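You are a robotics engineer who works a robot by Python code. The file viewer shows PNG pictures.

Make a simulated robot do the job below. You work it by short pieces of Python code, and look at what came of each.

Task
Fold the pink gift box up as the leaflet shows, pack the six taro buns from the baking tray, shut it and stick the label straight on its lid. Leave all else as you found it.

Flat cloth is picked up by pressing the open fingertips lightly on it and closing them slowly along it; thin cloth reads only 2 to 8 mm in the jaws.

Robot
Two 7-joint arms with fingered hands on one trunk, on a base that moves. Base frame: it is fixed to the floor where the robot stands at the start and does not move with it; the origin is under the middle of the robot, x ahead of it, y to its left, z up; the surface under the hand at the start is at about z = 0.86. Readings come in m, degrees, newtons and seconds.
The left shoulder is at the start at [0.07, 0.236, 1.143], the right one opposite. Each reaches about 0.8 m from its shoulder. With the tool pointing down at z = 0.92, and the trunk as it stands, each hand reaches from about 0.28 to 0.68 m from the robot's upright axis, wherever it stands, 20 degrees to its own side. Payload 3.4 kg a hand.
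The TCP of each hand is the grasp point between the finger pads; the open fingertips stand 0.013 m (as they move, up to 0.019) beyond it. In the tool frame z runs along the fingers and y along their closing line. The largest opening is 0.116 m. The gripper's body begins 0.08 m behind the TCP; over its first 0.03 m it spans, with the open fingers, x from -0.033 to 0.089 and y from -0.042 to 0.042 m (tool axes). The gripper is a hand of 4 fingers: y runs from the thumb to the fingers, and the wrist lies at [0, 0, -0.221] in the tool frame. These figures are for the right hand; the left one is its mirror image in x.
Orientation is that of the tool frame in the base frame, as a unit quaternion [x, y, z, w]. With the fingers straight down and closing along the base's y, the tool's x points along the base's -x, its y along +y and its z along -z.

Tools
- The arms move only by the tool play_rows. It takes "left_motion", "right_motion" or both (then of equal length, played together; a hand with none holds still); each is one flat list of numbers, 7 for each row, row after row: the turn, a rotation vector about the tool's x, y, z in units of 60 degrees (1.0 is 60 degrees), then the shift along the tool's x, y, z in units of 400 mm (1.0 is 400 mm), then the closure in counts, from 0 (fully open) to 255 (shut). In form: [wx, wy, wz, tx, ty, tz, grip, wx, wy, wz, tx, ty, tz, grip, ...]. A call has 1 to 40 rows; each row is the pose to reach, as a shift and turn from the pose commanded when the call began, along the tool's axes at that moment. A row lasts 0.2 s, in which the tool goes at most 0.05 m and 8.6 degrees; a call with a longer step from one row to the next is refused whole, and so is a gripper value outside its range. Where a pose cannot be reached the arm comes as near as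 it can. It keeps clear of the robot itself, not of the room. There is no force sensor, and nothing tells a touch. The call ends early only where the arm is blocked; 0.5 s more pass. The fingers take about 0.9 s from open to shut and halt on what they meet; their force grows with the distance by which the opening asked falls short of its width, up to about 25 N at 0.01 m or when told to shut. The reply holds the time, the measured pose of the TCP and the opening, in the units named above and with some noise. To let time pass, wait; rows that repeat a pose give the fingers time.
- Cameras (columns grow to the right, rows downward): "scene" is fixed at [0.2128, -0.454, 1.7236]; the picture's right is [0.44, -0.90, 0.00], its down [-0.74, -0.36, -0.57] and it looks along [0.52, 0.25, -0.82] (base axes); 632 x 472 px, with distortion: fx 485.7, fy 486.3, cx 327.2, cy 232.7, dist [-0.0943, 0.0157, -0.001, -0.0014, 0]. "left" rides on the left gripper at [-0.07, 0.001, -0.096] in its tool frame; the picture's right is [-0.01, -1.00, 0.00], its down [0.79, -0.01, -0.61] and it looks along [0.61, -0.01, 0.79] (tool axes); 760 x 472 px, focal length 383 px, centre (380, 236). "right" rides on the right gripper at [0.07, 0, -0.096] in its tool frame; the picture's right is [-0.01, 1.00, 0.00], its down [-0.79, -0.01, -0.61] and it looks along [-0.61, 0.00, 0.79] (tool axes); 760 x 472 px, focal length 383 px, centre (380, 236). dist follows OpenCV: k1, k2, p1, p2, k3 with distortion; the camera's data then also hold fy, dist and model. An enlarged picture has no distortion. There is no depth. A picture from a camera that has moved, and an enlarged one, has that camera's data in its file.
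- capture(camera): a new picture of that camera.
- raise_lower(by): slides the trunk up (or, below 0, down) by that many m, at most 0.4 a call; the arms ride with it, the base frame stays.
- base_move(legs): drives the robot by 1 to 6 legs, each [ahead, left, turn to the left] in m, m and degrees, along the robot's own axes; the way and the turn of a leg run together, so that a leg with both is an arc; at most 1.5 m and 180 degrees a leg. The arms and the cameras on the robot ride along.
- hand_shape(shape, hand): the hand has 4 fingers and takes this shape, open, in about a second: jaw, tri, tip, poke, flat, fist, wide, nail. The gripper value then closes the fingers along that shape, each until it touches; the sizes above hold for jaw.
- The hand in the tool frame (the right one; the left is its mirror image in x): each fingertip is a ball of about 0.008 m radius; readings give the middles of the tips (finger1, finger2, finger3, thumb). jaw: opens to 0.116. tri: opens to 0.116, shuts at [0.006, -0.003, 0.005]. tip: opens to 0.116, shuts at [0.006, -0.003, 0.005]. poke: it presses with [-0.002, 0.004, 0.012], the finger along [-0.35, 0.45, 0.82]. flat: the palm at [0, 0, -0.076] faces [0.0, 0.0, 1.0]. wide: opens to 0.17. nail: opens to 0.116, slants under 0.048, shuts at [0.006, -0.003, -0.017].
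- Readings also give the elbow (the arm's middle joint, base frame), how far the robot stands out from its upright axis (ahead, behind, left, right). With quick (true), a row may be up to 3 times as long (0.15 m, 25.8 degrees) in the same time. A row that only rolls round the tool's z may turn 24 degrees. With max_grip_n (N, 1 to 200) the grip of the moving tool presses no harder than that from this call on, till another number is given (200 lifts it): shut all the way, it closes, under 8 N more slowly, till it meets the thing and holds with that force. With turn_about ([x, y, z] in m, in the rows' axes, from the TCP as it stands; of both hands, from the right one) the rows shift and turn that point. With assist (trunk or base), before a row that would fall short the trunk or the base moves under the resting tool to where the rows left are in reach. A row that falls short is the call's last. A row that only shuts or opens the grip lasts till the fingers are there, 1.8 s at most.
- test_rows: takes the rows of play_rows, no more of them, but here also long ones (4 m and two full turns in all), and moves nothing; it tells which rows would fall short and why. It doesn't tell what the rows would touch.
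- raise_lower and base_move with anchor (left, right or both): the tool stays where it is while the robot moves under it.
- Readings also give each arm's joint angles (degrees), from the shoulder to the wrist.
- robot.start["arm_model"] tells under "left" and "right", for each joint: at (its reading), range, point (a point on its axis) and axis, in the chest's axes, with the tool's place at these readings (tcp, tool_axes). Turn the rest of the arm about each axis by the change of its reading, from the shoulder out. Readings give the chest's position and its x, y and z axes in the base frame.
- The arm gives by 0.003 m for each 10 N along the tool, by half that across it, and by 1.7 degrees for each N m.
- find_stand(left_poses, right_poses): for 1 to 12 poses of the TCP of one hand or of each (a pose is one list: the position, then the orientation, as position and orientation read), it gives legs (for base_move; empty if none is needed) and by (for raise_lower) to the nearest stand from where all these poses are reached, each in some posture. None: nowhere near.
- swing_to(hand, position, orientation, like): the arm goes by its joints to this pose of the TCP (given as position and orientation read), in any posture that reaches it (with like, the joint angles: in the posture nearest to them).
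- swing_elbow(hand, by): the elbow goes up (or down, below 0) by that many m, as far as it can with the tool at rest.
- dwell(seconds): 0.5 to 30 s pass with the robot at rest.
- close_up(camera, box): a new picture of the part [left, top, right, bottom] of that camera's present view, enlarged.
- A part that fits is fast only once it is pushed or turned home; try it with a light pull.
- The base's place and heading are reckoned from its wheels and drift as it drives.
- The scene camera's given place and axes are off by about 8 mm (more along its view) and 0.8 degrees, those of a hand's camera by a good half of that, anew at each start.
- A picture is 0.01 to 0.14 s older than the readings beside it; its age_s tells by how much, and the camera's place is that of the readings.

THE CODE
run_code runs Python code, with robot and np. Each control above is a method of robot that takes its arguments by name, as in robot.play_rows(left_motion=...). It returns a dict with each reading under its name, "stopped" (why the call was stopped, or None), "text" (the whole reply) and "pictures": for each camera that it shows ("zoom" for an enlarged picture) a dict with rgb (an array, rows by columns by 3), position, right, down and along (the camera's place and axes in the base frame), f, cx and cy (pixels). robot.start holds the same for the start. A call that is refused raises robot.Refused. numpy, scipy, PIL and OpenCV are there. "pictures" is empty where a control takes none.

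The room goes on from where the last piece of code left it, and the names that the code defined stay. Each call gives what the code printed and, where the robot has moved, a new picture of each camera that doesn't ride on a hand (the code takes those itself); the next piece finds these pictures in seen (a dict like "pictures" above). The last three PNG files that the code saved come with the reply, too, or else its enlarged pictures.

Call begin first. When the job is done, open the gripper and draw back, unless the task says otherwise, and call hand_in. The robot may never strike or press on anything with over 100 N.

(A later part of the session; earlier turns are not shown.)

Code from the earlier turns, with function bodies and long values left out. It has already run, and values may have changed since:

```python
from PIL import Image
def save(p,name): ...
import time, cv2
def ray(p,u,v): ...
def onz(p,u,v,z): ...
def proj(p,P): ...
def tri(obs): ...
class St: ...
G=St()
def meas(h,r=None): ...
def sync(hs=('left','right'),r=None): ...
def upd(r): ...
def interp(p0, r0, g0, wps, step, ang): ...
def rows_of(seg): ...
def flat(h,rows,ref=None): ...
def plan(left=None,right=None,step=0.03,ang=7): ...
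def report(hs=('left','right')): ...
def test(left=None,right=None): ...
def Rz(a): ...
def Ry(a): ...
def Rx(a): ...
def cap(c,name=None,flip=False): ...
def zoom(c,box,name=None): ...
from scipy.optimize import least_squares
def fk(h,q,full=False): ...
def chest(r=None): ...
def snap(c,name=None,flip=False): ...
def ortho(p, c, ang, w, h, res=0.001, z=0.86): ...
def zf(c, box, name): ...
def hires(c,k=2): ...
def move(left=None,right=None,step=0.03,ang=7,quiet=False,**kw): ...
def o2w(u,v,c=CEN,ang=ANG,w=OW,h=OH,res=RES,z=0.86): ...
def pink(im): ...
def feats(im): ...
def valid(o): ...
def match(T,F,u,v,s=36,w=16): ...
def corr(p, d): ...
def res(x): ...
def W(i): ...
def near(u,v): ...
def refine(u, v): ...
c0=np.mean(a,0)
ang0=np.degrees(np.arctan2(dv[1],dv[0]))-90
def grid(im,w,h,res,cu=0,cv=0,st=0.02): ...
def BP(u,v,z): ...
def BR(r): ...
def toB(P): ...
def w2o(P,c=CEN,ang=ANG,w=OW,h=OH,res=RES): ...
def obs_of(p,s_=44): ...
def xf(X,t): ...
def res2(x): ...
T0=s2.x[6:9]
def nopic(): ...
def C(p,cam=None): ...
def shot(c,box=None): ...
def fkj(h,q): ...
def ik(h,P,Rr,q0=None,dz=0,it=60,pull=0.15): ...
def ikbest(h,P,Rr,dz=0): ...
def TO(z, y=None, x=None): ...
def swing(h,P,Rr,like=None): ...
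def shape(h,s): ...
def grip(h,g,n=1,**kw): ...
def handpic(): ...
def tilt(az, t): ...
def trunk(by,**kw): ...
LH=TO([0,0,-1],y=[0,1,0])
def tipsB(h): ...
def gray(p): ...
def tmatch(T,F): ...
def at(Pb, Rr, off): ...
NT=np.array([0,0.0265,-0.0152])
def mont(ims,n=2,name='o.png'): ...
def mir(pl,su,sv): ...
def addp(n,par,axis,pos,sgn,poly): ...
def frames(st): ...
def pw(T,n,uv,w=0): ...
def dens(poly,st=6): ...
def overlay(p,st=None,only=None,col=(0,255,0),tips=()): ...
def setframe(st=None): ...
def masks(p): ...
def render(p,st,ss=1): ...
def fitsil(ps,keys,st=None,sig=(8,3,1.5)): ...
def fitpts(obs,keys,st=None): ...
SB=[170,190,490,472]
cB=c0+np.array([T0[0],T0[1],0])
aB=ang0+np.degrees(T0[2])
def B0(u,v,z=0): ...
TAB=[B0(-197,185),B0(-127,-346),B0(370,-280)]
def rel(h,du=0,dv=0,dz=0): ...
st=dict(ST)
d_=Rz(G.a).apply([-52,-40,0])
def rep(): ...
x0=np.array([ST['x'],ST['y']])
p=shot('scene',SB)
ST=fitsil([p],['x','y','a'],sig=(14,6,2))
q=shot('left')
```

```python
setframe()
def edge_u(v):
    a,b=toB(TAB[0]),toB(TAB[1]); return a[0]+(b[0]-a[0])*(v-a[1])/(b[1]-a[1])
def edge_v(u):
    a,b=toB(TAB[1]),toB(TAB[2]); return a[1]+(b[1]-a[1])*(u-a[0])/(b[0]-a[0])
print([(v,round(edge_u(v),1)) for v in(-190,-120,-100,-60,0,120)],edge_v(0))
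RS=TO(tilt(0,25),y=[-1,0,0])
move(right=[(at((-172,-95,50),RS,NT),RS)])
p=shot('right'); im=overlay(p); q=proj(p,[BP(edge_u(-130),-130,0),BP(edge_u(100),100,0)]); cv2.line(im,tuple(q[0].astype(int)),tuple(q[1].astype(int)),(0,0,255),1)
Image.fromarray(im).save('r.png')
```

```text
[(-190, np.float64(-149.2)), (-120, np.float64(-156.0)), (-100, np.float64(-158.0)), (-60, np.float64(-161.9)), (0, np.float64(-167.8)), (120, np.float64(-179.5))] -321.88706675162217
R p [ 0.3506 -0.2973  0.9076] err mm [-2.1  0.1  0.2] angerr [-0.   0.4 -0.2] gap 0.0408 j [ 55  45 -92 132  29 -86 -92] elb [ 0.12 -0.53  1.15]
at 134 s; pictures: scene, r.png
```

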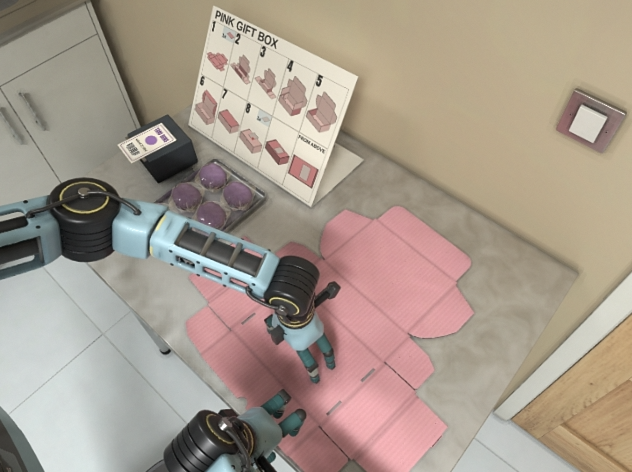

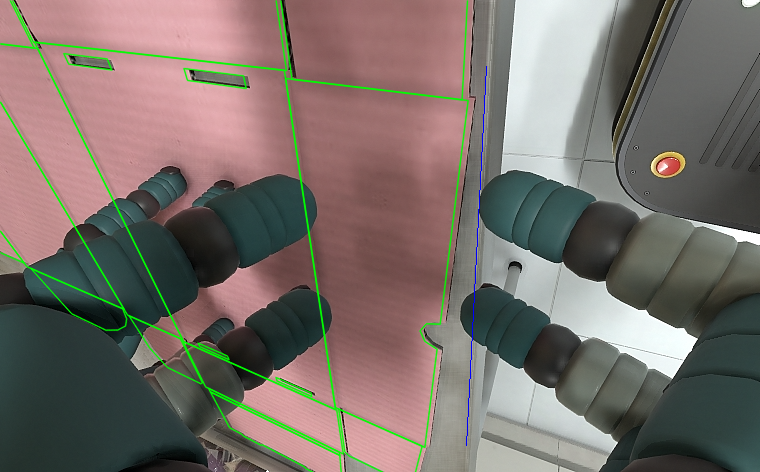

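```python
move(left=[(rel('left',0,0,70),None)],right=[(rel('right',30,-30,50),None)],quiet=True)
shape('right','jaw')
RL=TO([0,0,-1],y=[1,0,0]); RRr=TO([0,0,-1],y=[-1,0,0])
for h,P in(('left',(95,240,60)),('right',(95,-240,60))):
    for sg in(1,-1):
        q,e,m,_=ik(h,BP(*P),TO([0,0,-1],y=[sg,0,0])); print(h,sg,np.round(q),round(e,4),round(m))
print(test(left=[(BP(95,240,100),TO([0,0,-1],y=[-1,0,0]))],right=[(BP(95,-240,100),RRr)]))
nopic()
```

```text
left 1 [  78.   26.  -93.   50.  -93.   77. -154.] 0.0 18
left -1 [ 76.  26. -89.  50. -96.  78.  26.] 0.0 37
right 1 [ 65.  20. -56.  43.  57. -88.  15.] 0.0 27
right -1 [  76.   24.  -87.   43.   83.  -79. -162.] 0.0 10
every row is in reach
left fingertips at the last pose, as now bent (base frame): [[0.64, -0.026, 0.956], [0.627, -0.061, 0.955], [0.742, -0.104, 0.955], [0.755, -0.068, 0.956]]
right fingertips at the last pose, as now bent (base frame): [[0.457, -0.511, 0.956], [0.47, -0.476, 0.956], [0.59, -0.52, 0.956], [0.578, -0.556, 0.956]]
at 136 s; pictures: scene, n.png
```

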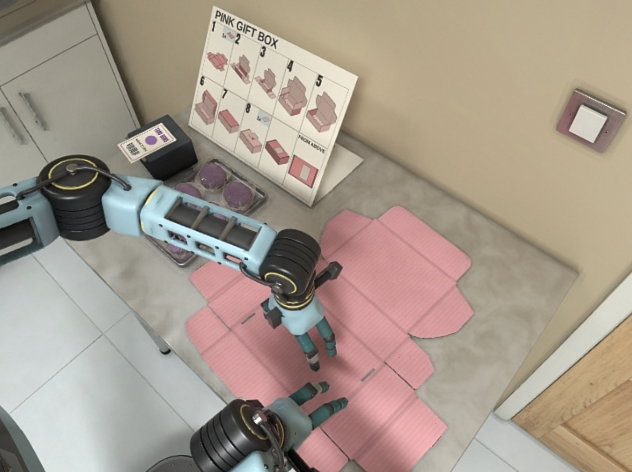

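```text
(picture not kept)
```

```python
RV=TO([0,0,-1],y=[-1,0,0])
move(left=[(BP(97,235,90),RV,255)],right=[(BP(97,-235,90),RV,255)])
move(left=[(BP(97,235,16),RV)],right=[(BP(97,-235,16),RV)],step=0.012)
a=shot('left'); b=shot('right')
move(left=[(BP(48,235,16),RV)],right=[(BP(48,-235,16),RV)],step=0.005)
p=shot('scene',SB); st=dict(ST); d_=Rz(G.a).apply([-30,0,0]); st['x']+=d_[0]; st['y']+=d_[1]
ST=fitsil([p],['x','y','a'],st,sig=(14,6,2)); print(toB([ST['x']/1000,ST['y']/1000,0.86]))
mont([overlay(p),overlay(shot('right'))])
```

```text
L p [ 0.689  -0.0694  0.9498] err mm [-1.5  0.6 -0.2] angerr [0.  0.2 0.1] gap 0.0 j [  77   28  -84   55 -100   83   28] elb [0.47 0.14 1.22]
R p [ 0.5271 -0.5108  0.9515] err mm [-1.2  0.4  1.5] angerr [-0.2  0.  -0.3] gap 0.0001 j [  74   26  -76   49   75  -86 -159] elb [ 0.22 -0.48  1.21]
L p [ 0.6902 -0.0695  0.8763] err mm [-0.3  0.5  0.3] angerr [0.  0.2 0.1] gap 0.0 j [  70   22  -85   44 -101   75   24] elb [0.46 0.11 1.18]
R p [ 0.5261 -0.512   0.8777] err mm [-2.2 -0.8  1.7] angerr [-0.2  0.  -0.3] gap 0.0001 j [  68   19  -76   37   73  -77 -164] elb [ 0.23 -0.46  1.18]
L p [ 0.6436 -0.0523  0.8768] err mm [-0.9  0.8  0.8] angerr [-0.1  0.1  0.1] gap 0.0 j [  68   35  -86   68 -103   75   36] elb [0.45 0.18 1.18]
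R p [ 0.4811 -0.4947  0.878 ] err mm [-1.2 -0.4  2. ] angerr [-0.2  0.  -0.3] gap 0.0001 j [  65   34  -80   63   73  -78 -152] elb [ 0.18 -0.51  1.17]
{'x': 507.3, 'y': -257.0, 'a': -18.1}
[-10.471   -3.6764   0.    ]
at 145 s; pictures: scene, o.png
```

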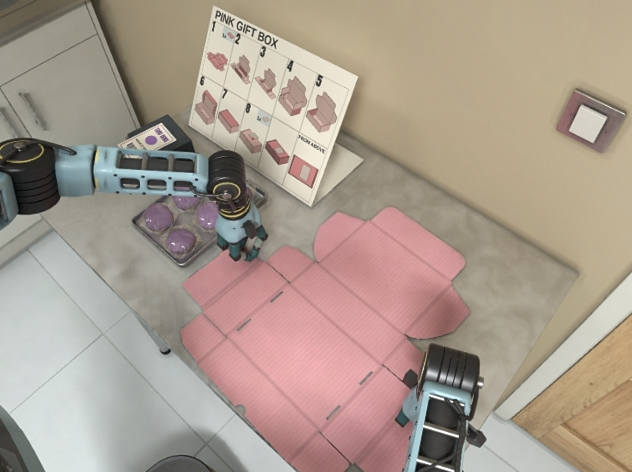

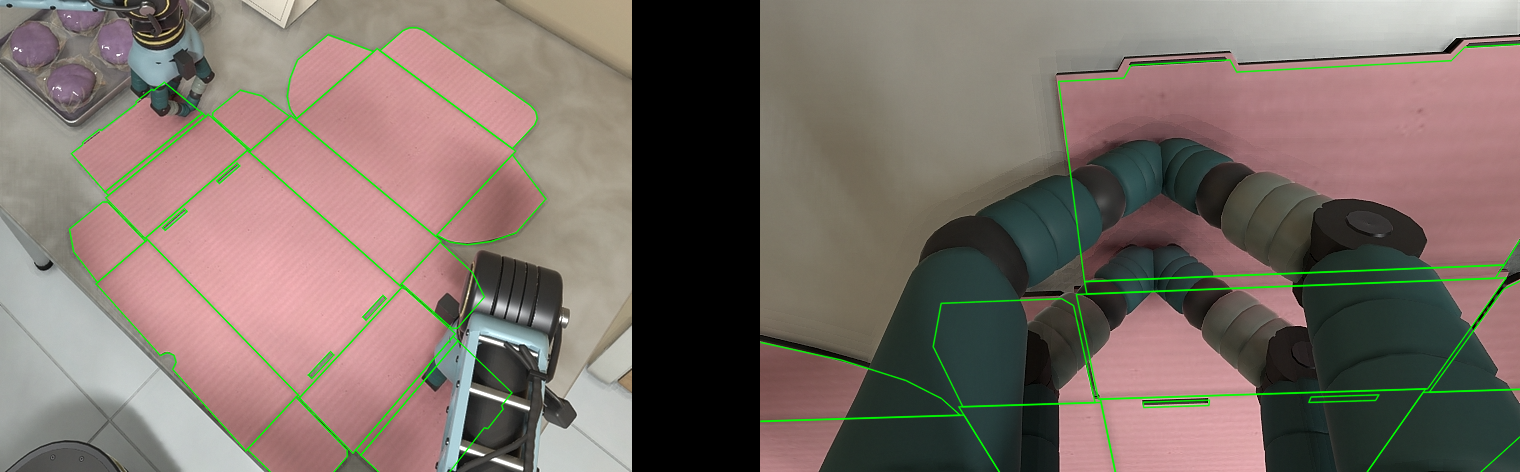

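```python
def resync(h): swing(h,G.cmd[h][0],G.cmd[h][1],G.last[h+'_joint angles'])
move(left=[(rel('left',0,0,30),None)],right=[(rel('right',0,0,30),None)],quiet=True)
setframe(); RV=TO([0,0,-1],y=[-1,0,0])
move(left=[(BP(93,235,45),RV)],right=[(BP(93,-235,45),RV)],quiet=True)
resync('left'); resync('right')
move(left=[(BP(93,235,12.5),RV)],right=[(BP(93,-235,12.5),RV)],step=0.008)
move(left=[(BP(50,235,12.5),RV)],right=[(BP(50,-235,12.5),RV)],step=0.004)
p=shot('scene',SB); st=dict(ST); d_=Rz(G.a).apply([-30,0,0]); st['x']+=d_[0]; st['y']+=d_[1]
ST=fitsil([p],['x','y','a'],st,sig=(14,6,2)); print(toB([ST['x']/1000,ST['y']/1000,0.86]))
mont([overlay(p),overlay(shot('right'))])
```

```text
L p [ 0.6696 -0.063   0.9048] err mm [ 0.9 -0.5 -0.2] angerr [ 0.3  0.  -0. ] gap 0.0 j [  72   31  -85   61 -102   79   34] elb [0.46 0.16 1.19]
R p [ 0.5237 -0.5098  0.905 ] err mm [ 1.1 -0.6  0. ] angerr [ 0.1  0.2 -0.3] gap 0.0001 j [  70   24  -78   44   74  -80 -163] elb [ 0.22 -0.48  1.19]
L p [ 0.669  -0.0624  0.874 ] err mm [0.3 0.1 1.5] angerr [ 0.2 -0.  -0. ] gap 0.0 j [  69   28  -85   56 -103   75   32] elb [0.46 0.14 1.18]
R p [ 0.5226 -0.5088  0.8746] err mm [-0.   0.4  2.1] angerr [ 0.2  0.1 -0.3] gap 0.0001 j [  68   20  -77   37   74  -76 -166] elb [ 0.23 -0.46  1.17]
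L p [ 0.6275 -0.0494  0.8731] err mm [-0.3 -0.3  0.6] angerr [ 0.2 -0.1 -0.1] gap 0.0 j [  67   37  -86   74 -105   75   41] elb [0.45 0.19 1.18]
R p [ 0.4816 -0.496   0.8728] err mm [-0.2 -0.1  0.3] angerr [-0.  -0.2 -0. ] gap 0.0001 j [  64   33  -77   62   72  -78 -155] elb [ 0.19 -0.51  1.17]
{'x': 475.3, 'y': -247.6, 'a': -18.0}
[-33.2525  -1.0609   0.    ]
at 154 s; pictures: scene, o.png
```

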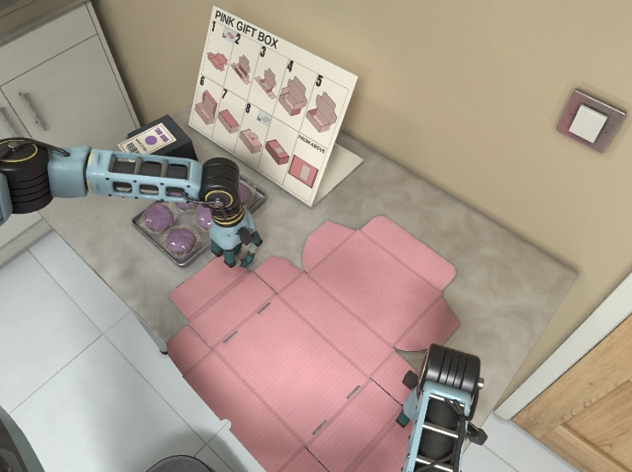

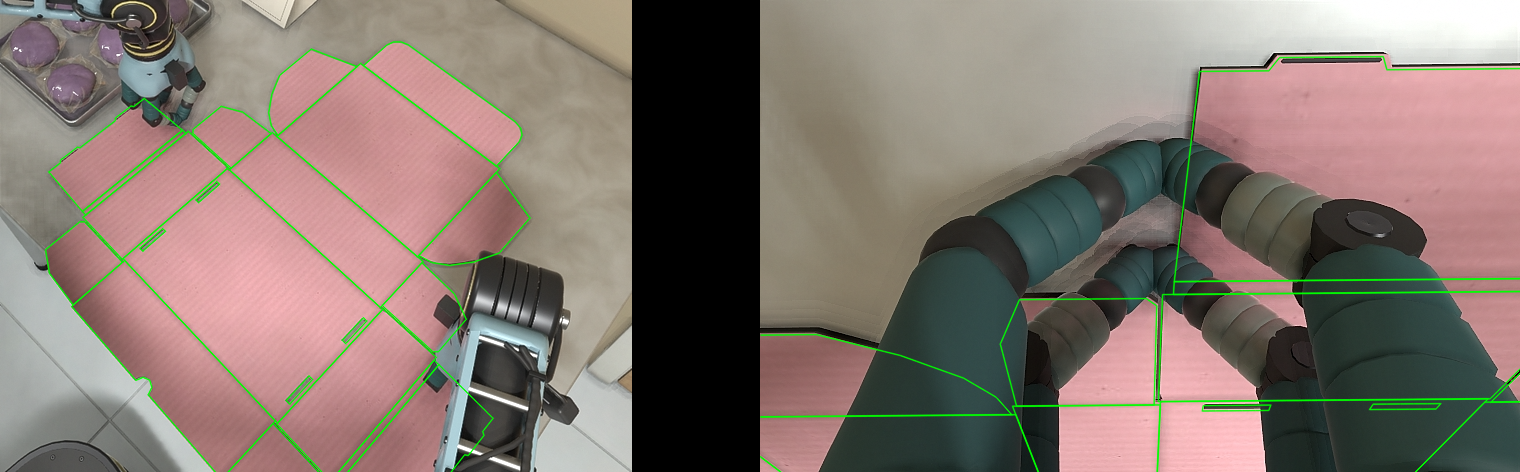

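```python
move(left=[(rel('left',8,0,0),None),(rel('left',8,0,70),None)],right=[(rel('right',8,0,0),None),(rel('right',8,0,70),None)],quiet=True)
setframe(); print([(v,round(edge_u(v),1)) for v in(-190,-120,-80,-40,0,120)],edge_v(0))
LH=TO([0,0,-1],y=[0,1,0]); RS=TO(tilt(0,40),y=[-1,0,0])
shape('right','nail'); grip('right',165)
print(test(right=[(at((-160,-70,70),RS,NT),RS),(at((-175,-70,-10),RS,NT),RS),(at((-140,-70,-10),RS,NT),RS),(at((-88,-70,62),RS,NT),RS)]))
move(left=[(BP(12,62,60),LH,20),(BP(12,62,25),LH,20)],step=0.02); resync('left'); move(left=[(BP(12,62,12.5),LH,20)],step=0.006)
```

```text
[(-190, np.float64(-111.8)), (-120, np.float64(-116.0)), (-80, np.float64(-118.4)), (-40, np.float64(-120.8)), (0, np.float64(-123.2)), (120, np.float64(-130.3))] -319.2872223253441
every row is in reach
right fingertips at the last pose, as now bent (base frame): [[0.365, -0.305, 0.922], [0.376, -0.269, 0.923], [0.414, -0.281, 0.956], [0.402, -0.318, 0.956]]
L p [ 0.5049 -0.1943  0.8869] err mm [-1.  -1.9  1.9] angerr [ 0.1 -0.2  0.1] gap 0.106 j [  71   19  -93   82 -107   78  -22] elb [0.46 0.1  1.18]
L p [ 0.505  -0.1925  0.8848] err mm [-0.9 -0.1 -0.2] angerr [ 0.1 -0.1  0.1] gap 0.106 j [  71   19  -93   82 -107   78  -22] elb [0.46 0.1  1.18]
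L p [ 0.5056 -0.193   0.8746] err mm [-0.3 -0.6  2.1] angerr [ 0.1 -0.1  0.1] gap 0.1059 j [  70   19  -94   80 -108   77  -23] elb [0.45 0.1  1.18]
at 164 s; pictures: scene
```

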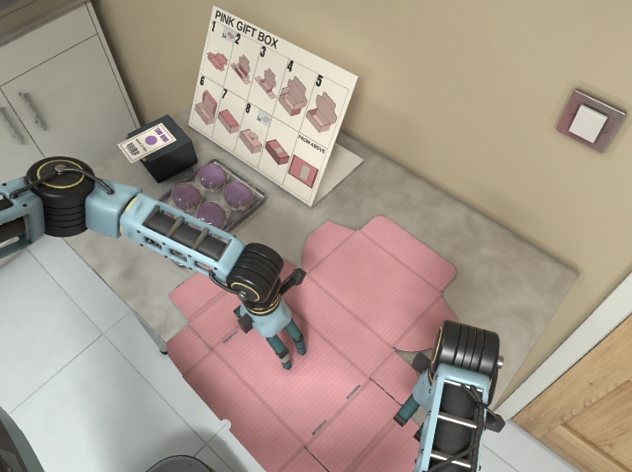

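```python
ok=move(right=[(at((-150,-70,70),RS,NT),RS),(at((-172,-70,20),RS,NT),RS),(at((-172,-70,-11),RS,NT),RS)])
if ok:
    move(right=[(at((-140,-70,-11),RS,NT),RS)],step=0.01)
    a=shot('right')
    def arcF(th,r=62,off=9.4,v=-70):
        t=np.radians(th); return (-79-r*np.cos(t)-off*np.sin(t),v,1.4+r*np.sin(t)-off*np.cos(t))
    move(right=[(at(arcF(th),RS,NT),RS) for th in range(0,46,5)],step=0.01)
    st=dict(ST,F=45); b=shot('right'); c=shot('left'); p=shot('scene',SB)
    mont([a,overlay(b,st),overlay(c,st),overlay(p,st)])
```

```text
R p [ 0.3173 -0.2717  0.854 ] err mm [-1.4 -1.4 -0.4] angerr [-0.2  0.3 -0.2] gap 0.0409 j [  40   43 -103  129   -9  -85  -83] elb [ 0.09 -0.51  1.09]
R p [ 0.3485 -0.2801  0.8547] err mm [-0.7  0.1  0.3] angerr [ 0.1 -0.1  0. ] gap 0.0409 j [  42   42 -100  126   -5  -82  -85] elb [ 0.1  -0.51  1.1 ]
R p [ 0.359  -0.2843  0.9018] err mm [-0.2 -0.8 -2.2] angerr [-0.  -0.1  0.2] gap 0.0409 j [ 46  44 -96 132   1 -86 -88] elb [ 0.11 -0.52  1.12]
at 172 s; pictures: scene, o.png
```

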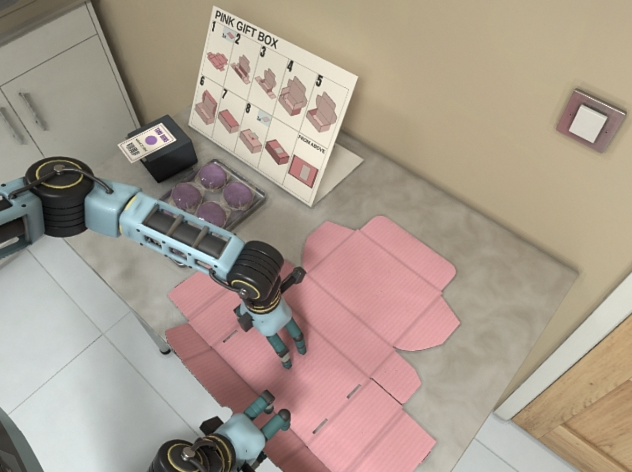

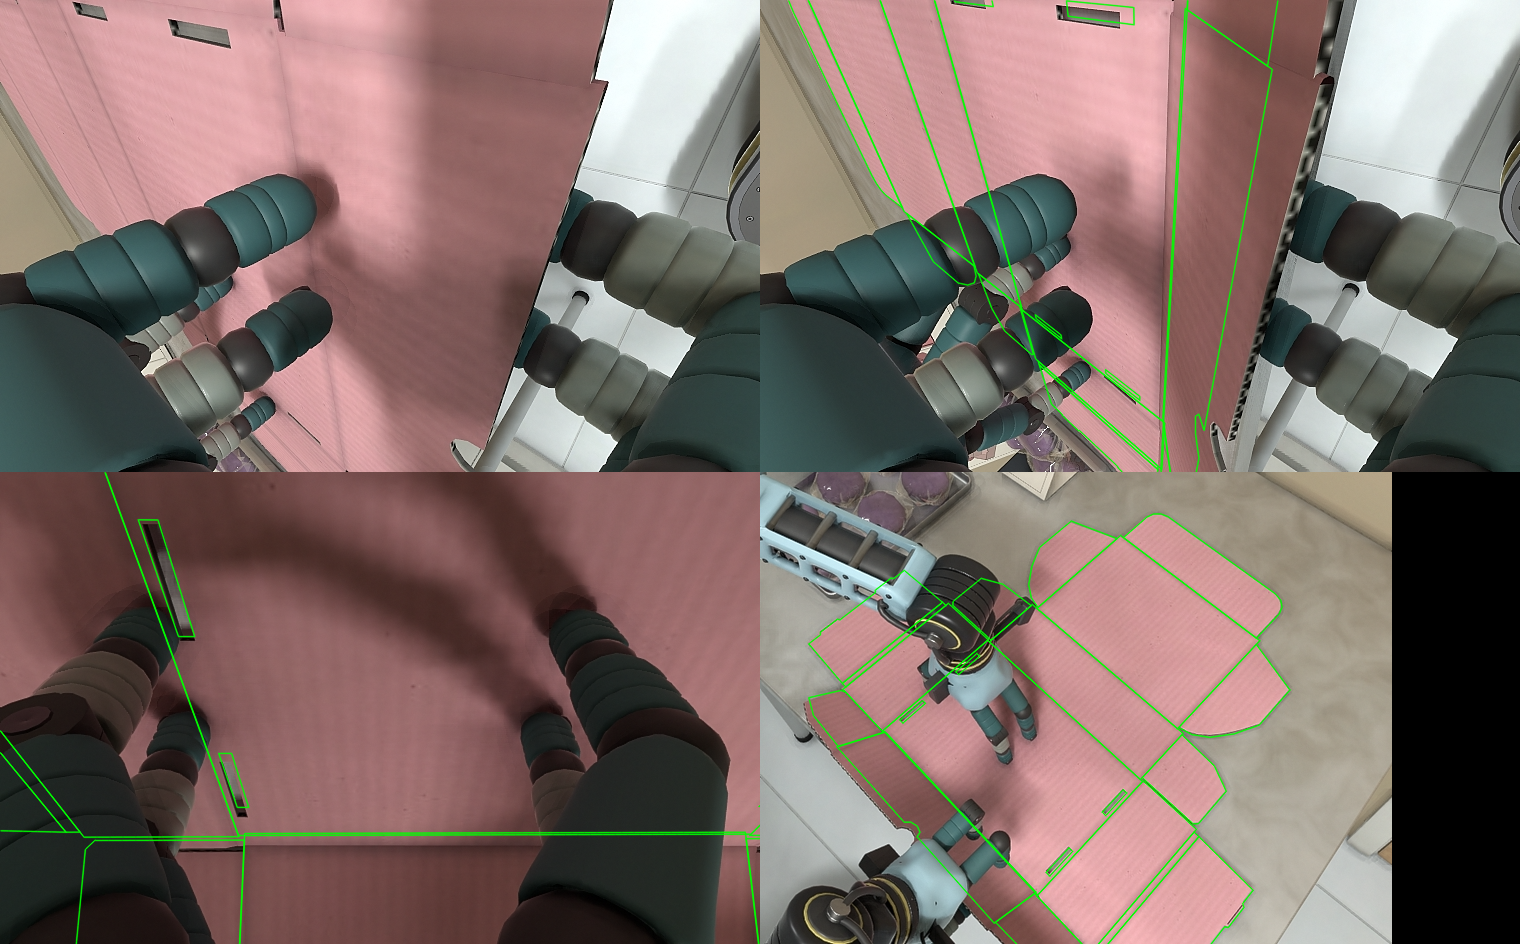

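```python
move(right=[(at(arcF(th),RS,NT),RS) for th in range(50,101,5)],step=0.01)
print(np.round(tipsB('right'),1))
b=shot('right'); p=shot('scene',SB); st=dict(ST,F=95)
move(right=[(at(arcF(th),RS,NT),RS) for th in range(95,29,-5)],step=0.01)
b2=shot('right'); p2=shot('scene',SB); st2=fitsil([p2],['x','y','a','F'],dict(ST,F=60))
mont([overlay(b,st),overlay(p,st),overlay(b2,st2),overlay(p2,st2)])
```

```text
R p [ 0.4066 -0.2995  0.9296] err mm [-2.   0.1  0.1] angerr [ 0.  -0.   0.3] gap 0.0403 j [ 51  42 -90 129  12 -84 -94] elb [ 0.12 -0.52  1.13]
[[-79.6 -89.6  63.9]
 [-79.5 -51.9  64.9]
 [-38.8 -51.4  98.4]
 [-38.4 -89.5  97.9]]
R p [ 0.3517 -0.2808  0.8907] err mm [0.1 0.2 1.1] angerr [ 0.  -0.1  0. ] gap 0.0406 j [ 44  43 -97 131  -1 -86 -87] elb [ 0.1  -0.51  1.11]
{'x': 492.7, 'y': -252.4, 'a': -10.6, 'F': 45.0}
at 179 s; pictures: scene, o.png
```

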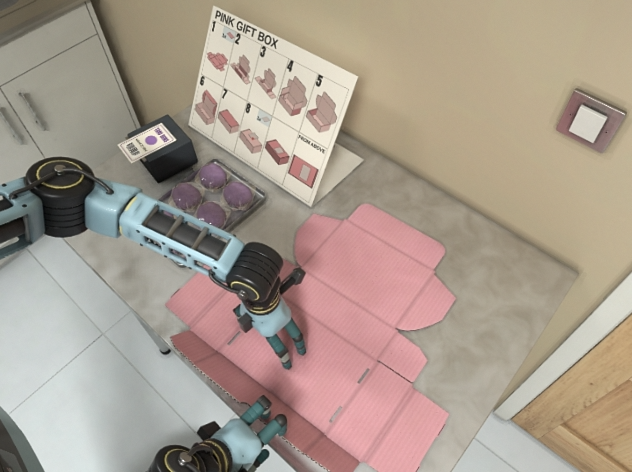

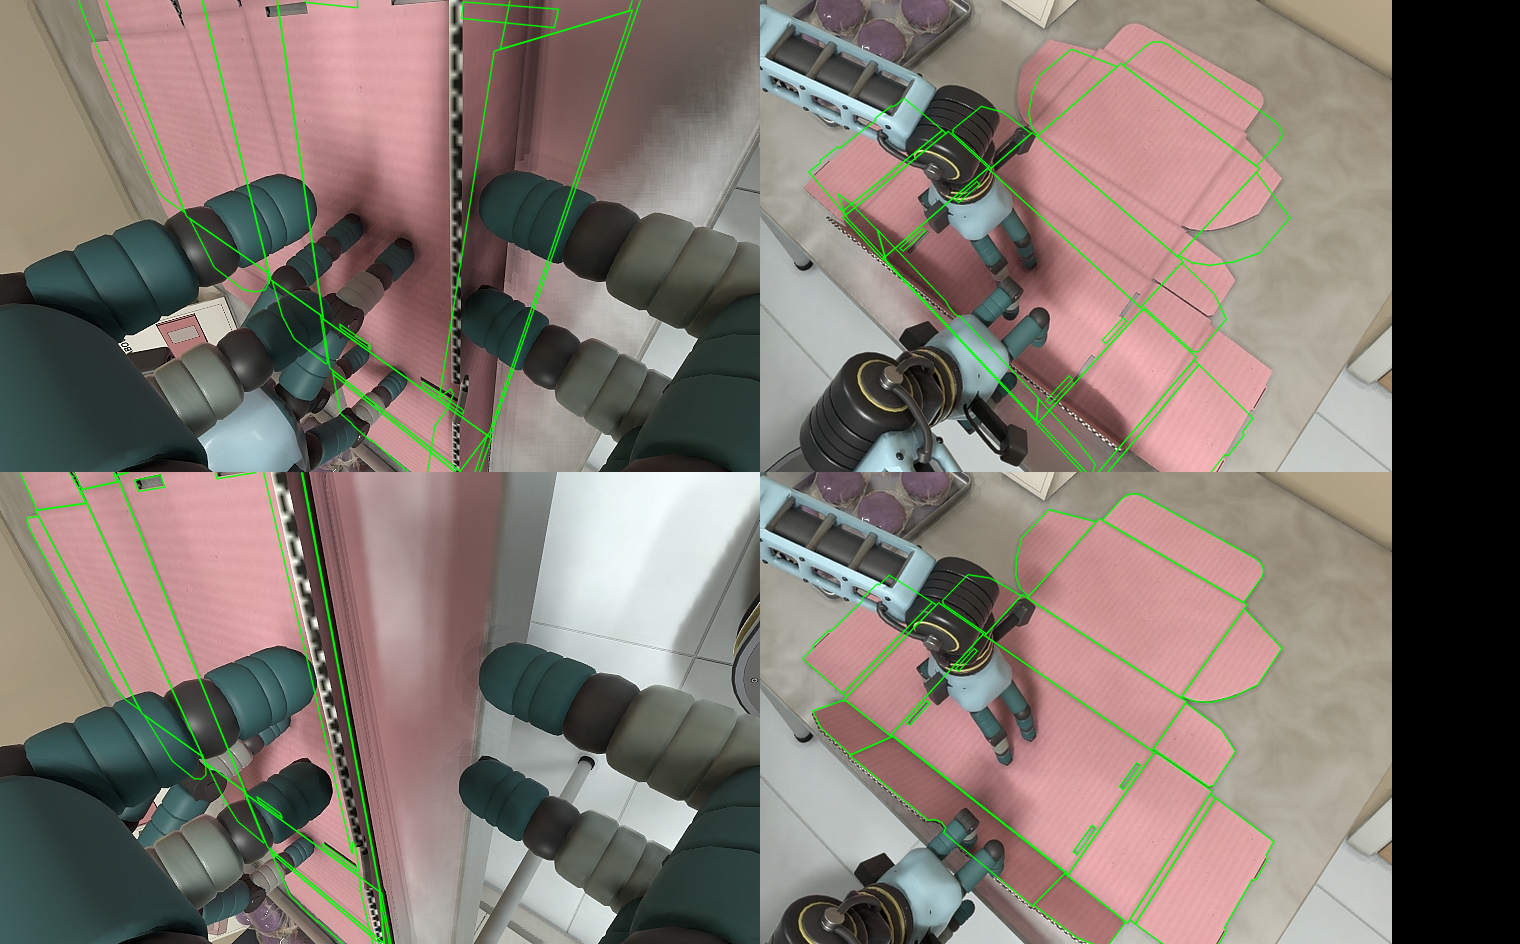

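```python
st1=fitsil([p],['x','y','a','F','pitch','z'],dict(st2,F=75))
st1b=fitsil([b],['x','F'],dict(st1))
ST=fitsil([p2],['x','y','a','F','eFL','eFR'],st2)
mont([overlay(p,st1),overlay(b,st1)])
```

```text
{'x': 493.4, 'y': -252.4, 'a': -10.8, 'F': 78.1, 'pitch': -0.5, 'z': -5.5}
{'x': 473.3, 'F': 83.8}
{'x': 492.8, 'y': -252.5, 'a': -10.6, 'F': 44.8, 'eFL': -0.9, 'eFR': 0.4}
at 179 s; pictures: o.png
```

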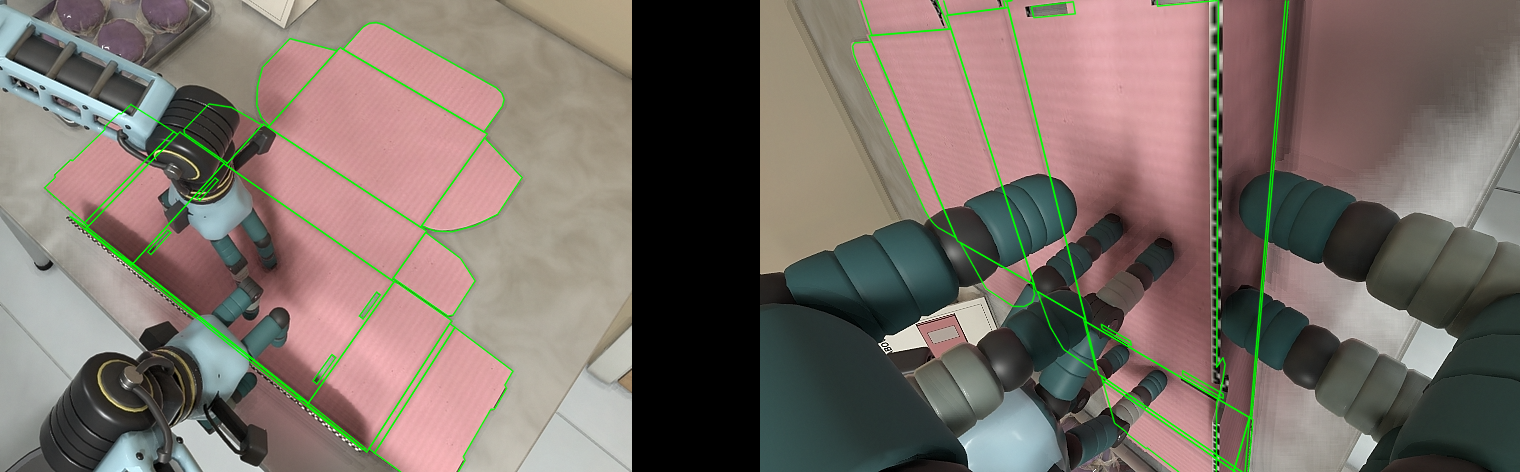

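```python
move(right=[(rel('right',-25,0,-3),None),(rel('right',-25,0,75),None)],quiet=True,step=0.015)
move(left=[(rel('left',0,0,15),None)],quiet=True)
setframe(); LH=TO([0,0,-1],y=[0,1,0]); RS=TO(tilt(0,40),y=[-1,0,0])
move(left=[(BP(25,10,28),LH),(BP(25,10,9),LH)],step=0.01)
shape('right','jaw'); grip('right',255)
JT=np.array([0,0,0.004])
def arcF(th,r=60,off=11,v=0):
    t=np.radians(th); return (-79-r*np.cos(t)-off*np.sin(t),v,1.4+r*np.sin(t)-off*np.cos(t))
ok=move(right=[(at((-160,0,110),RS,JT),RS),(at((-155,0,48),RS,JT),RS)])
if ok:
    move(right=[(at(arcF(th),RS,JT),RS) for th in range(55,126,5)],step=0.01)
    b=shot('right'); p=shot('scene',SB); c=shot('left')
    move(right=[(at(arcF(th),RS,JT),RS) for th in range(120,59,-10)],step=0.012)
    b2=shot('right'); p2=shot('scene',SB)
    st2=fitsil([p2],['x','y','a','F'],dict(ST,F=85)); st1=dict(st2,F=122)
    mont([overlay(b,st1),overlay(p,st1),overlay(b2,st2),overlay(p2,st2)])
```

```text
STOPPED: None [('right hand out of reach, approached as far as the arm can', 'row 8 (row 8: joint 4 at its end (1 is at the shoulder); short by 0.008 m and 0.0 degrees)')]
R p [ 0.3292 -0.2735  0.9548] err mm [ 1.3 -0.2 -9.8] angerr [ 0.1 -0.   0.1] gap 0.0409 j [ 47  44 -94 144   4 -98 -89] elb [ 0.11 -0.52  1.12]
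L p [ 0.5178 -0.2475  0.8748] err mm [-1.4 -0.2  5.8] angerr [-0.  -0.3 -0.1] gap 0.1067 j [  70    5  -92   61 -106   77  -21] elb [0.43 0.04 1.17]
R p [ 0.3373 -0.223   0.9135] err mm [-0.6  0.6  2.4] angerr [-0.1  0.1 -0.1] gap 0.0 j [  45   35 -100  135   -1  -92  -90] elb [ 0.13 -0.49  1.1 ]
R p [ 0.4363 -0.2419  0.9228] err mm [-1.2  0.3  2.9] angerr [-0.1  0.3 -0.1] gap 0.0 j [ 52  31 -90 120  13 -82 -98] elb [ 0.16 -0.49  1.11]
R p [ 0.3743 -0.2304  0.9142] err mm [ 0.6 -0.1  3.3] angerr [-0.1  0.2 -0.2] gap 0.0 j [ 48  34 -96 130   4 -88 -93] elb [ 0.14 -0.49  1.1 ]
{'x': 493.9, 'y': -252.0, 'a': -10.7, 'F': 92.2}
at 198 s; pictures: scene, o.png
```

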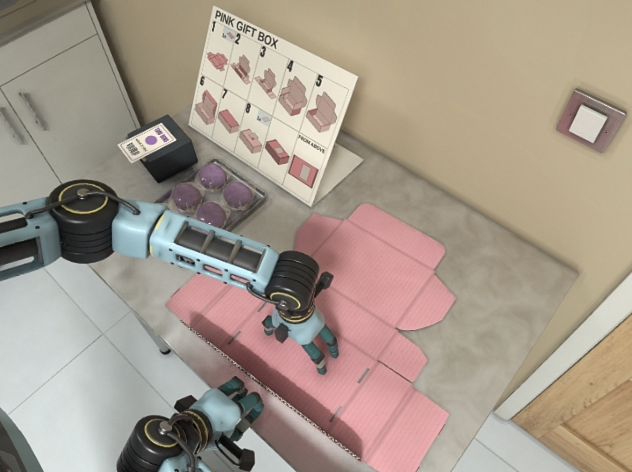

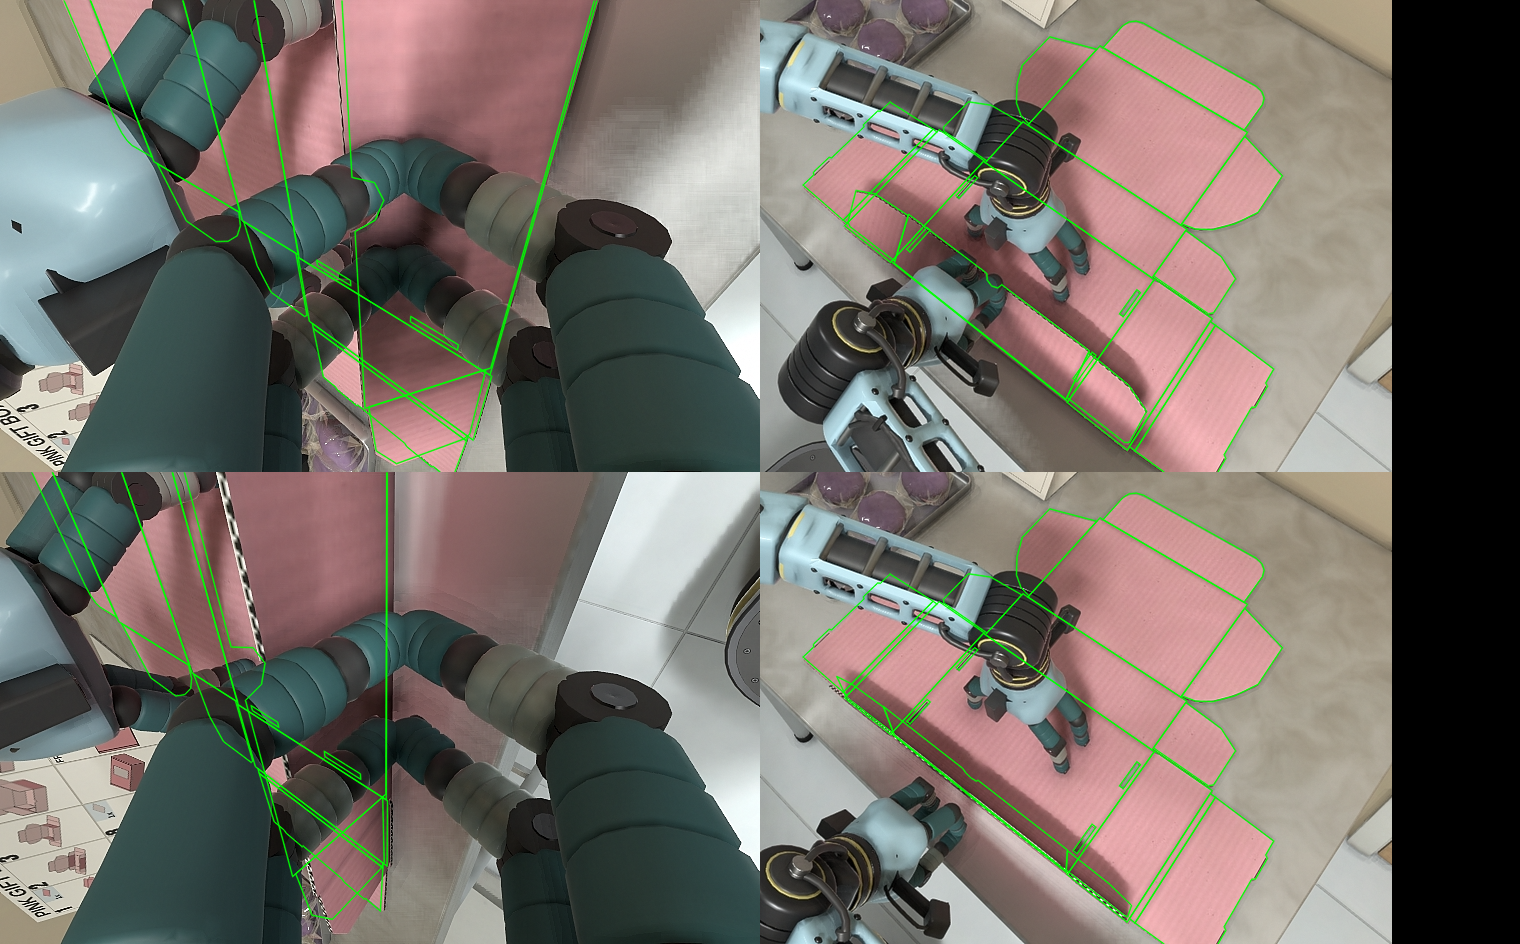

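```python
def fitpts(obs,keys,st=None):
    st=dict(st or ST)
    def f(x):
        s_=dict(st); s_.update(zip(keys,x)); T=frames(s_); o=[]
        for p,n,uv,px in obs:
            q=proj(p,pw(T,n,uv,0))
            if len(q)==1: o+=list(q[0]-px)
            else:
                d=(q[1]-q[0])/np.linalg.norm(q[1]-q[0]); e=np.array(px)-q[0]; o.append(d[0]*e[1]-d[1]*e[0])
        return np.array(o)
    s_=least_squares(f,[st[k] for k in keys]); st.update(zip(keys,s_.x)); print({k:round(float(st[k]),1) for k in keys},np.round(s_.fun,1)); return st
topF=[(-151,-40),(-151,40)]
st2=fitpts([(b2,'F',topF,(222,0)),(b2,'F',topF,(260,180))],['F'],st2)
_=fitpts([(b,'F',topF,(337,20)),(b,'F',topF,(343,140))],['F'],st2)
_=fitpts([(p2,'F',topF,(205,323)),(p2,'F',topF,(300,393))],['F'],st2)
ST=st2
p3=shot('scene',[170,300,390,465]); c=shot('left'); mont([overlay(p3),overlay(c)])
```

```text
{'F': 81.4} [-0.5  0.6]
{'F': 134.8} [-0.7  1.1]
{'F': 80.2} [-2.1  2. ]
at 198 s; pictures: o.png
```

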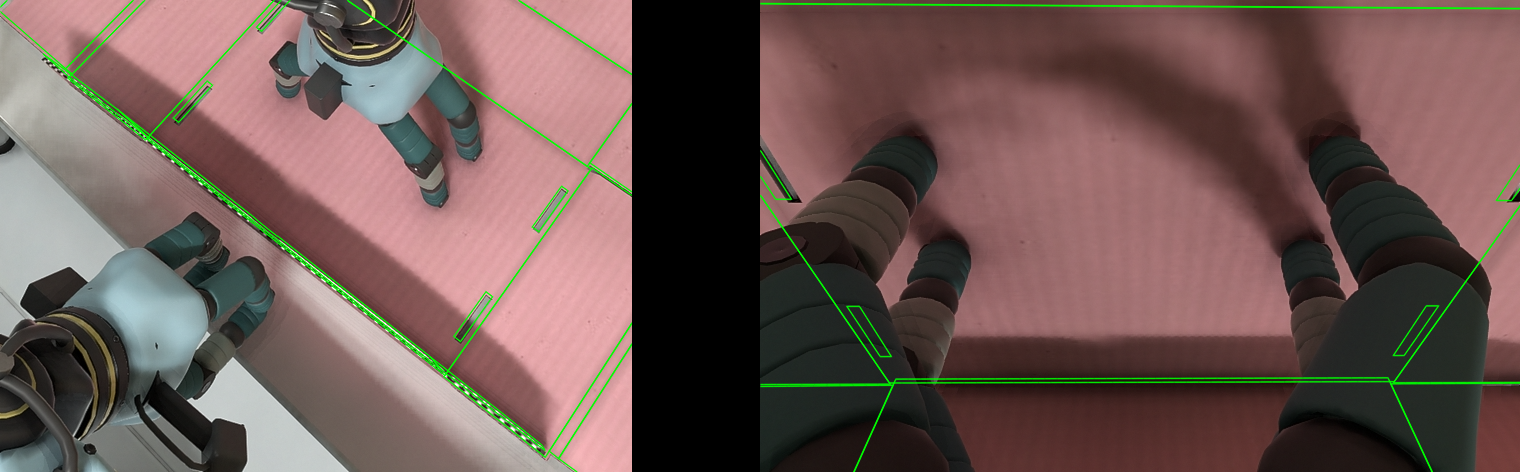

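```python
move(right=[(at(arcF(th),RS,JT),RS) for th in range(65,126,5)],step=0.01)
upd(robot.dwell(seconds=12))
p=shot('scene',[170,300,390,465])
move(right=[(at(arcF(th),RS,JT),RS) for th in range(120,59,-10)],step=0.012)
b3=shot('right'); upd(robot.dwell(seconds=5)); b4=shot('right')
mont([overlay(b3),overlay(b4),overlay(p,dict(ST,F=122))])
```

```text
R p [ 0.4355 -0.2411  0.9236] err mm [-2.   1.1  3.7] angerr [ 0.   0.2 -0. ] gap 0.0 j [ 52  31 -90 120  13 -82 -98] elb [ 0.16 -0.49  1.12]
R p [ 0.3746 -0.2303  0.9144] err mm [ 0.9 -0.   3.5] angerr [-0.2  0.1 -0.3] gap 0.0 j [ 48  34 -96 130   4 -88 -93] elb [ 0.14 -0.49  1.1 ]
at 220 s; pictures: scene, o.png
```

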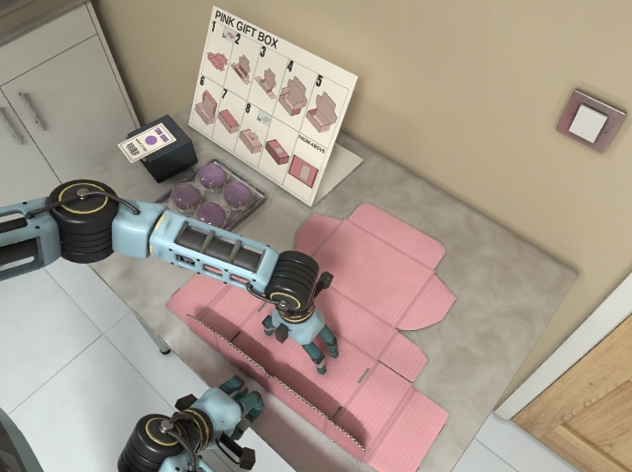

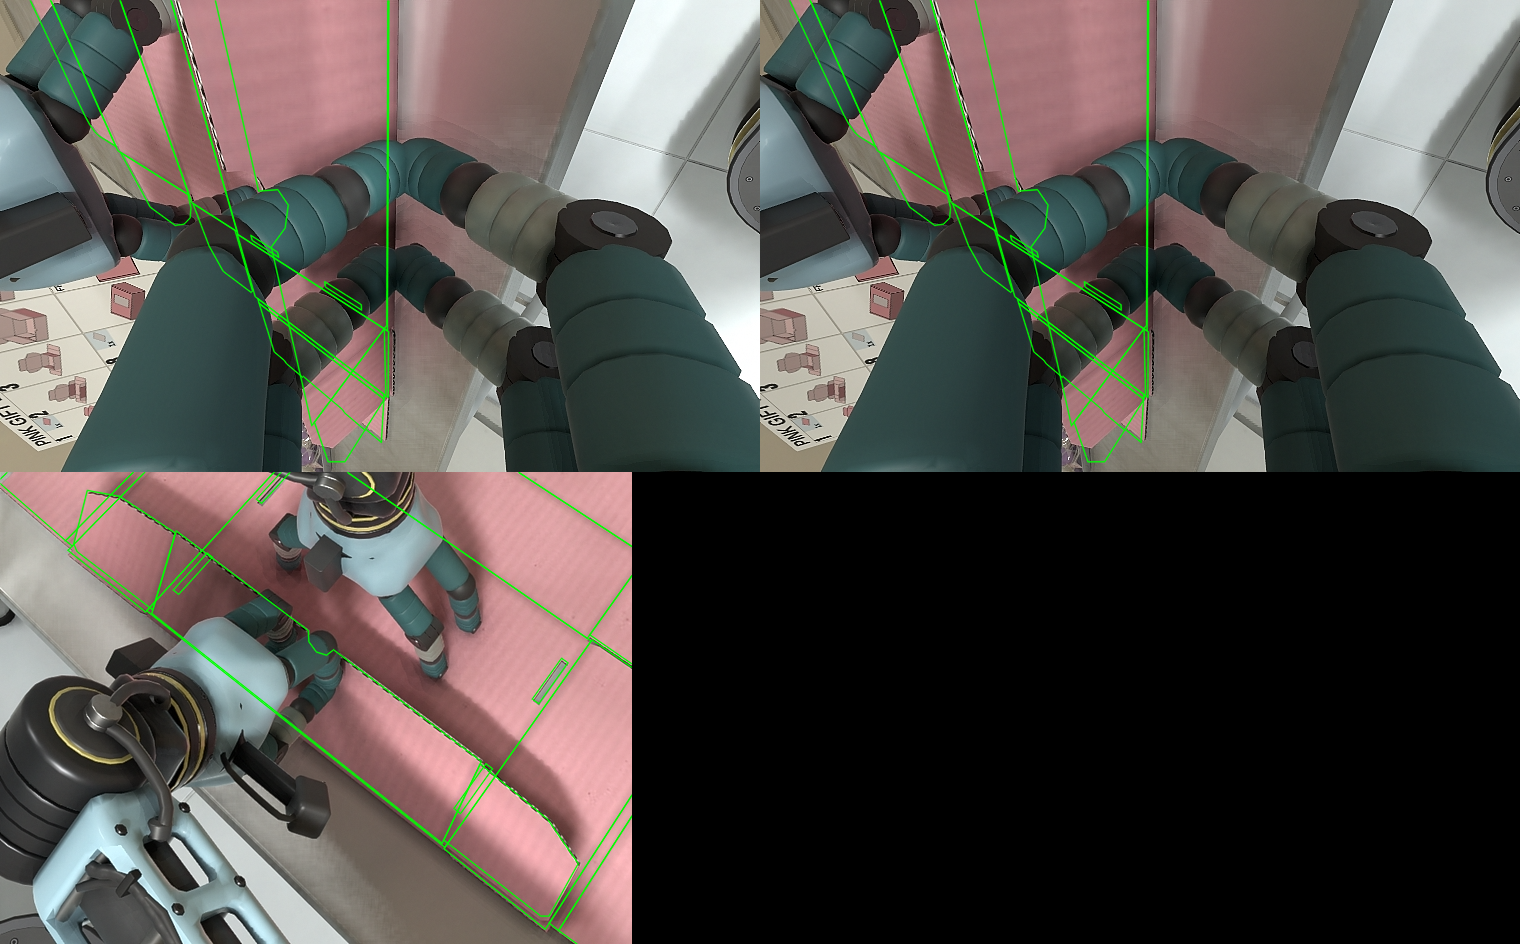

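```python
_=fitpts([(b4,'F',topF,(176,0)),(b4,'F',topF,(224,168))],['F'],ST)
p=shot('scene',[170,300,390,465]); st=fitsil([shot('scene',SB)],['x','y','a','F'],dict(ST,F=98),sig=(3,1.5)); mont([overlay(p,st),overlay(b4,st)])
```

```text
{'F': 95.3} [ 0.6 -0.8]
{'x': 492.8, 'y': -252.7, 'a': -10.6, 'F': 110.4}
at 220 s; pictures: o.png
```

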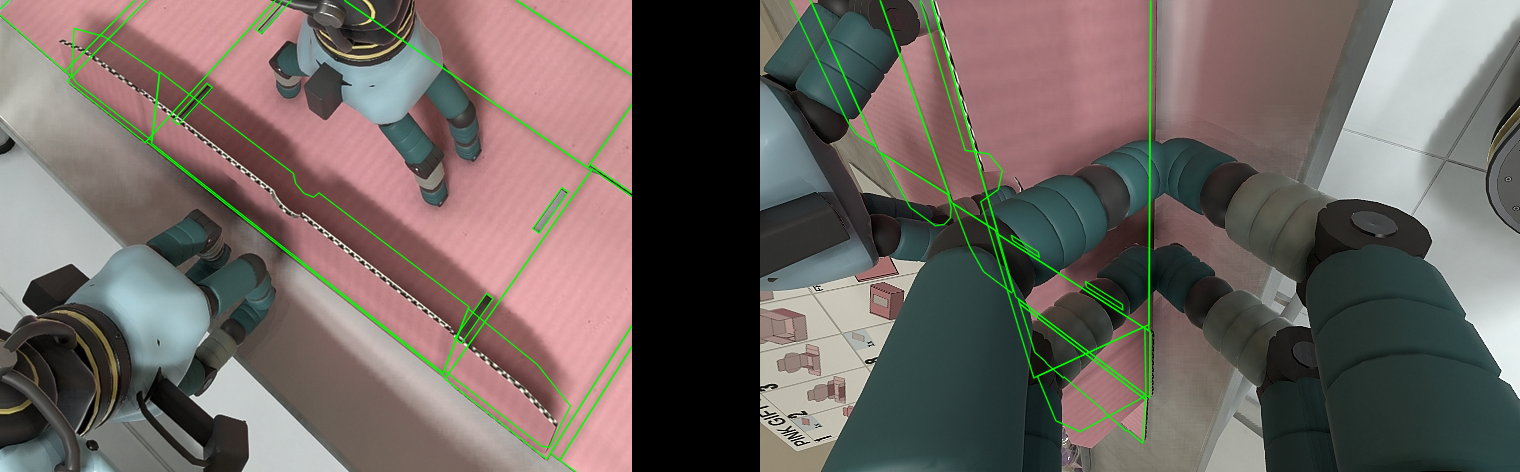

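```python
ST.update(F=96,x=493.2,y=-252.4,a=-10.65); setframe()
move(left=[(rel('left',0,0,130),None)],right=[(BP(-150,-120,60),RS),(BP(-120,-260,120),RS)])
RV=TO([0,0,-1],y=[-1,0,0])
print(test(left=[(BP(-220,130,140),RV),(BP(-230,130,40),RV)]))
move(left=[(BP(-220,130,140),RV),(BP(-230,130,40),RV)])
c=shot('left'); save(c,'l.png')
```

```text
Traceback (most recent call last):
  File "code47", line 3, in <module>
    move(left=[(rel('left',0,0,130),None)],right=[(BP(-150,-120,60),RS),(BP(-120,-260,120),RS)])
    ~~~~^^^^^^^^^^^^^^^^^^^^^^^^^^^^^^^^^^^^^^^^^^^^^^^^^^^^^^^^^^^^^^^^^^^^^^^^^^^^^^^^^^^^^^^^
  File "code12", line 3, in move
    rows=plan(left,right,step,ang); n=len(next(iter(rows.values())))
  File "code4", line 35, in plan
    assert len(segs['left'])==len(segs['right'])
           ^^^^^^^^^^^^^^^^^^^^^^^^^^^^^^^^^^^^^
AssertionError
at 220 s; pictures: none, as the robot has not moved
```

```python
move(left=[(rel('left',0,0,60),None),(rel('left',0,0,130),None)],right=[(BP(-150,-120,60),RS),(BP(-120,-260,120),RS)])
RV=TO([0,0,-1],y=[-1,0,0])
print(test(left=[(BP(-220,130,140),RV),(BP(-230,130,40),RV)]))
move(left=[(BP(-220,130,140),RV),(BP(-230,130,40),RV)])
c=shot('left'); save(c,'l.png')
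```

```text
STOPPED: None [('right hand out of reach, approached as far as the arm can', 'row 7 (row 7: joint 4 at its end (1 is at the shoulder); short by 0.026 m and 0.0 degrees)')]
L p [ 0.5192 -0.2461  0.9531] err mm [  0.    1.2 -45.9] angerr [-0.  -0.2 -0.2] gap 0.1073 j [  77   10  -88   70 -102   85  -18] elb [0.45 0.05 1.21]
R p [ 0.3249 -0.3658  0.931 ] err mm [ -2.3 119.9 -49. ] angerr [-0.1  0.2 -0.2] gap 0.0 j [ 50  72 -96 144   5 -65 -98] elb [ 0.01 -0.57  1.19]
every row is in reach
left fingertips at the last pose, as now bent (base frame): [[0.233, -0.054, 0.896], [0.226, -0.091, 0.895], [0.348, -0.114, 0.895], [0.355, -0.077, 0.895]]
L p [ 0.2903 -0.0816  0.9019] err mm [-0.9  0.5  1.9] angerr [0.1 0.1 0.2] gap 0.1073 j [  58   36  -98  135 -127   90  112] elb [0.43 0.19 1.14]
at 226 s; pictures: scene, l.png
```

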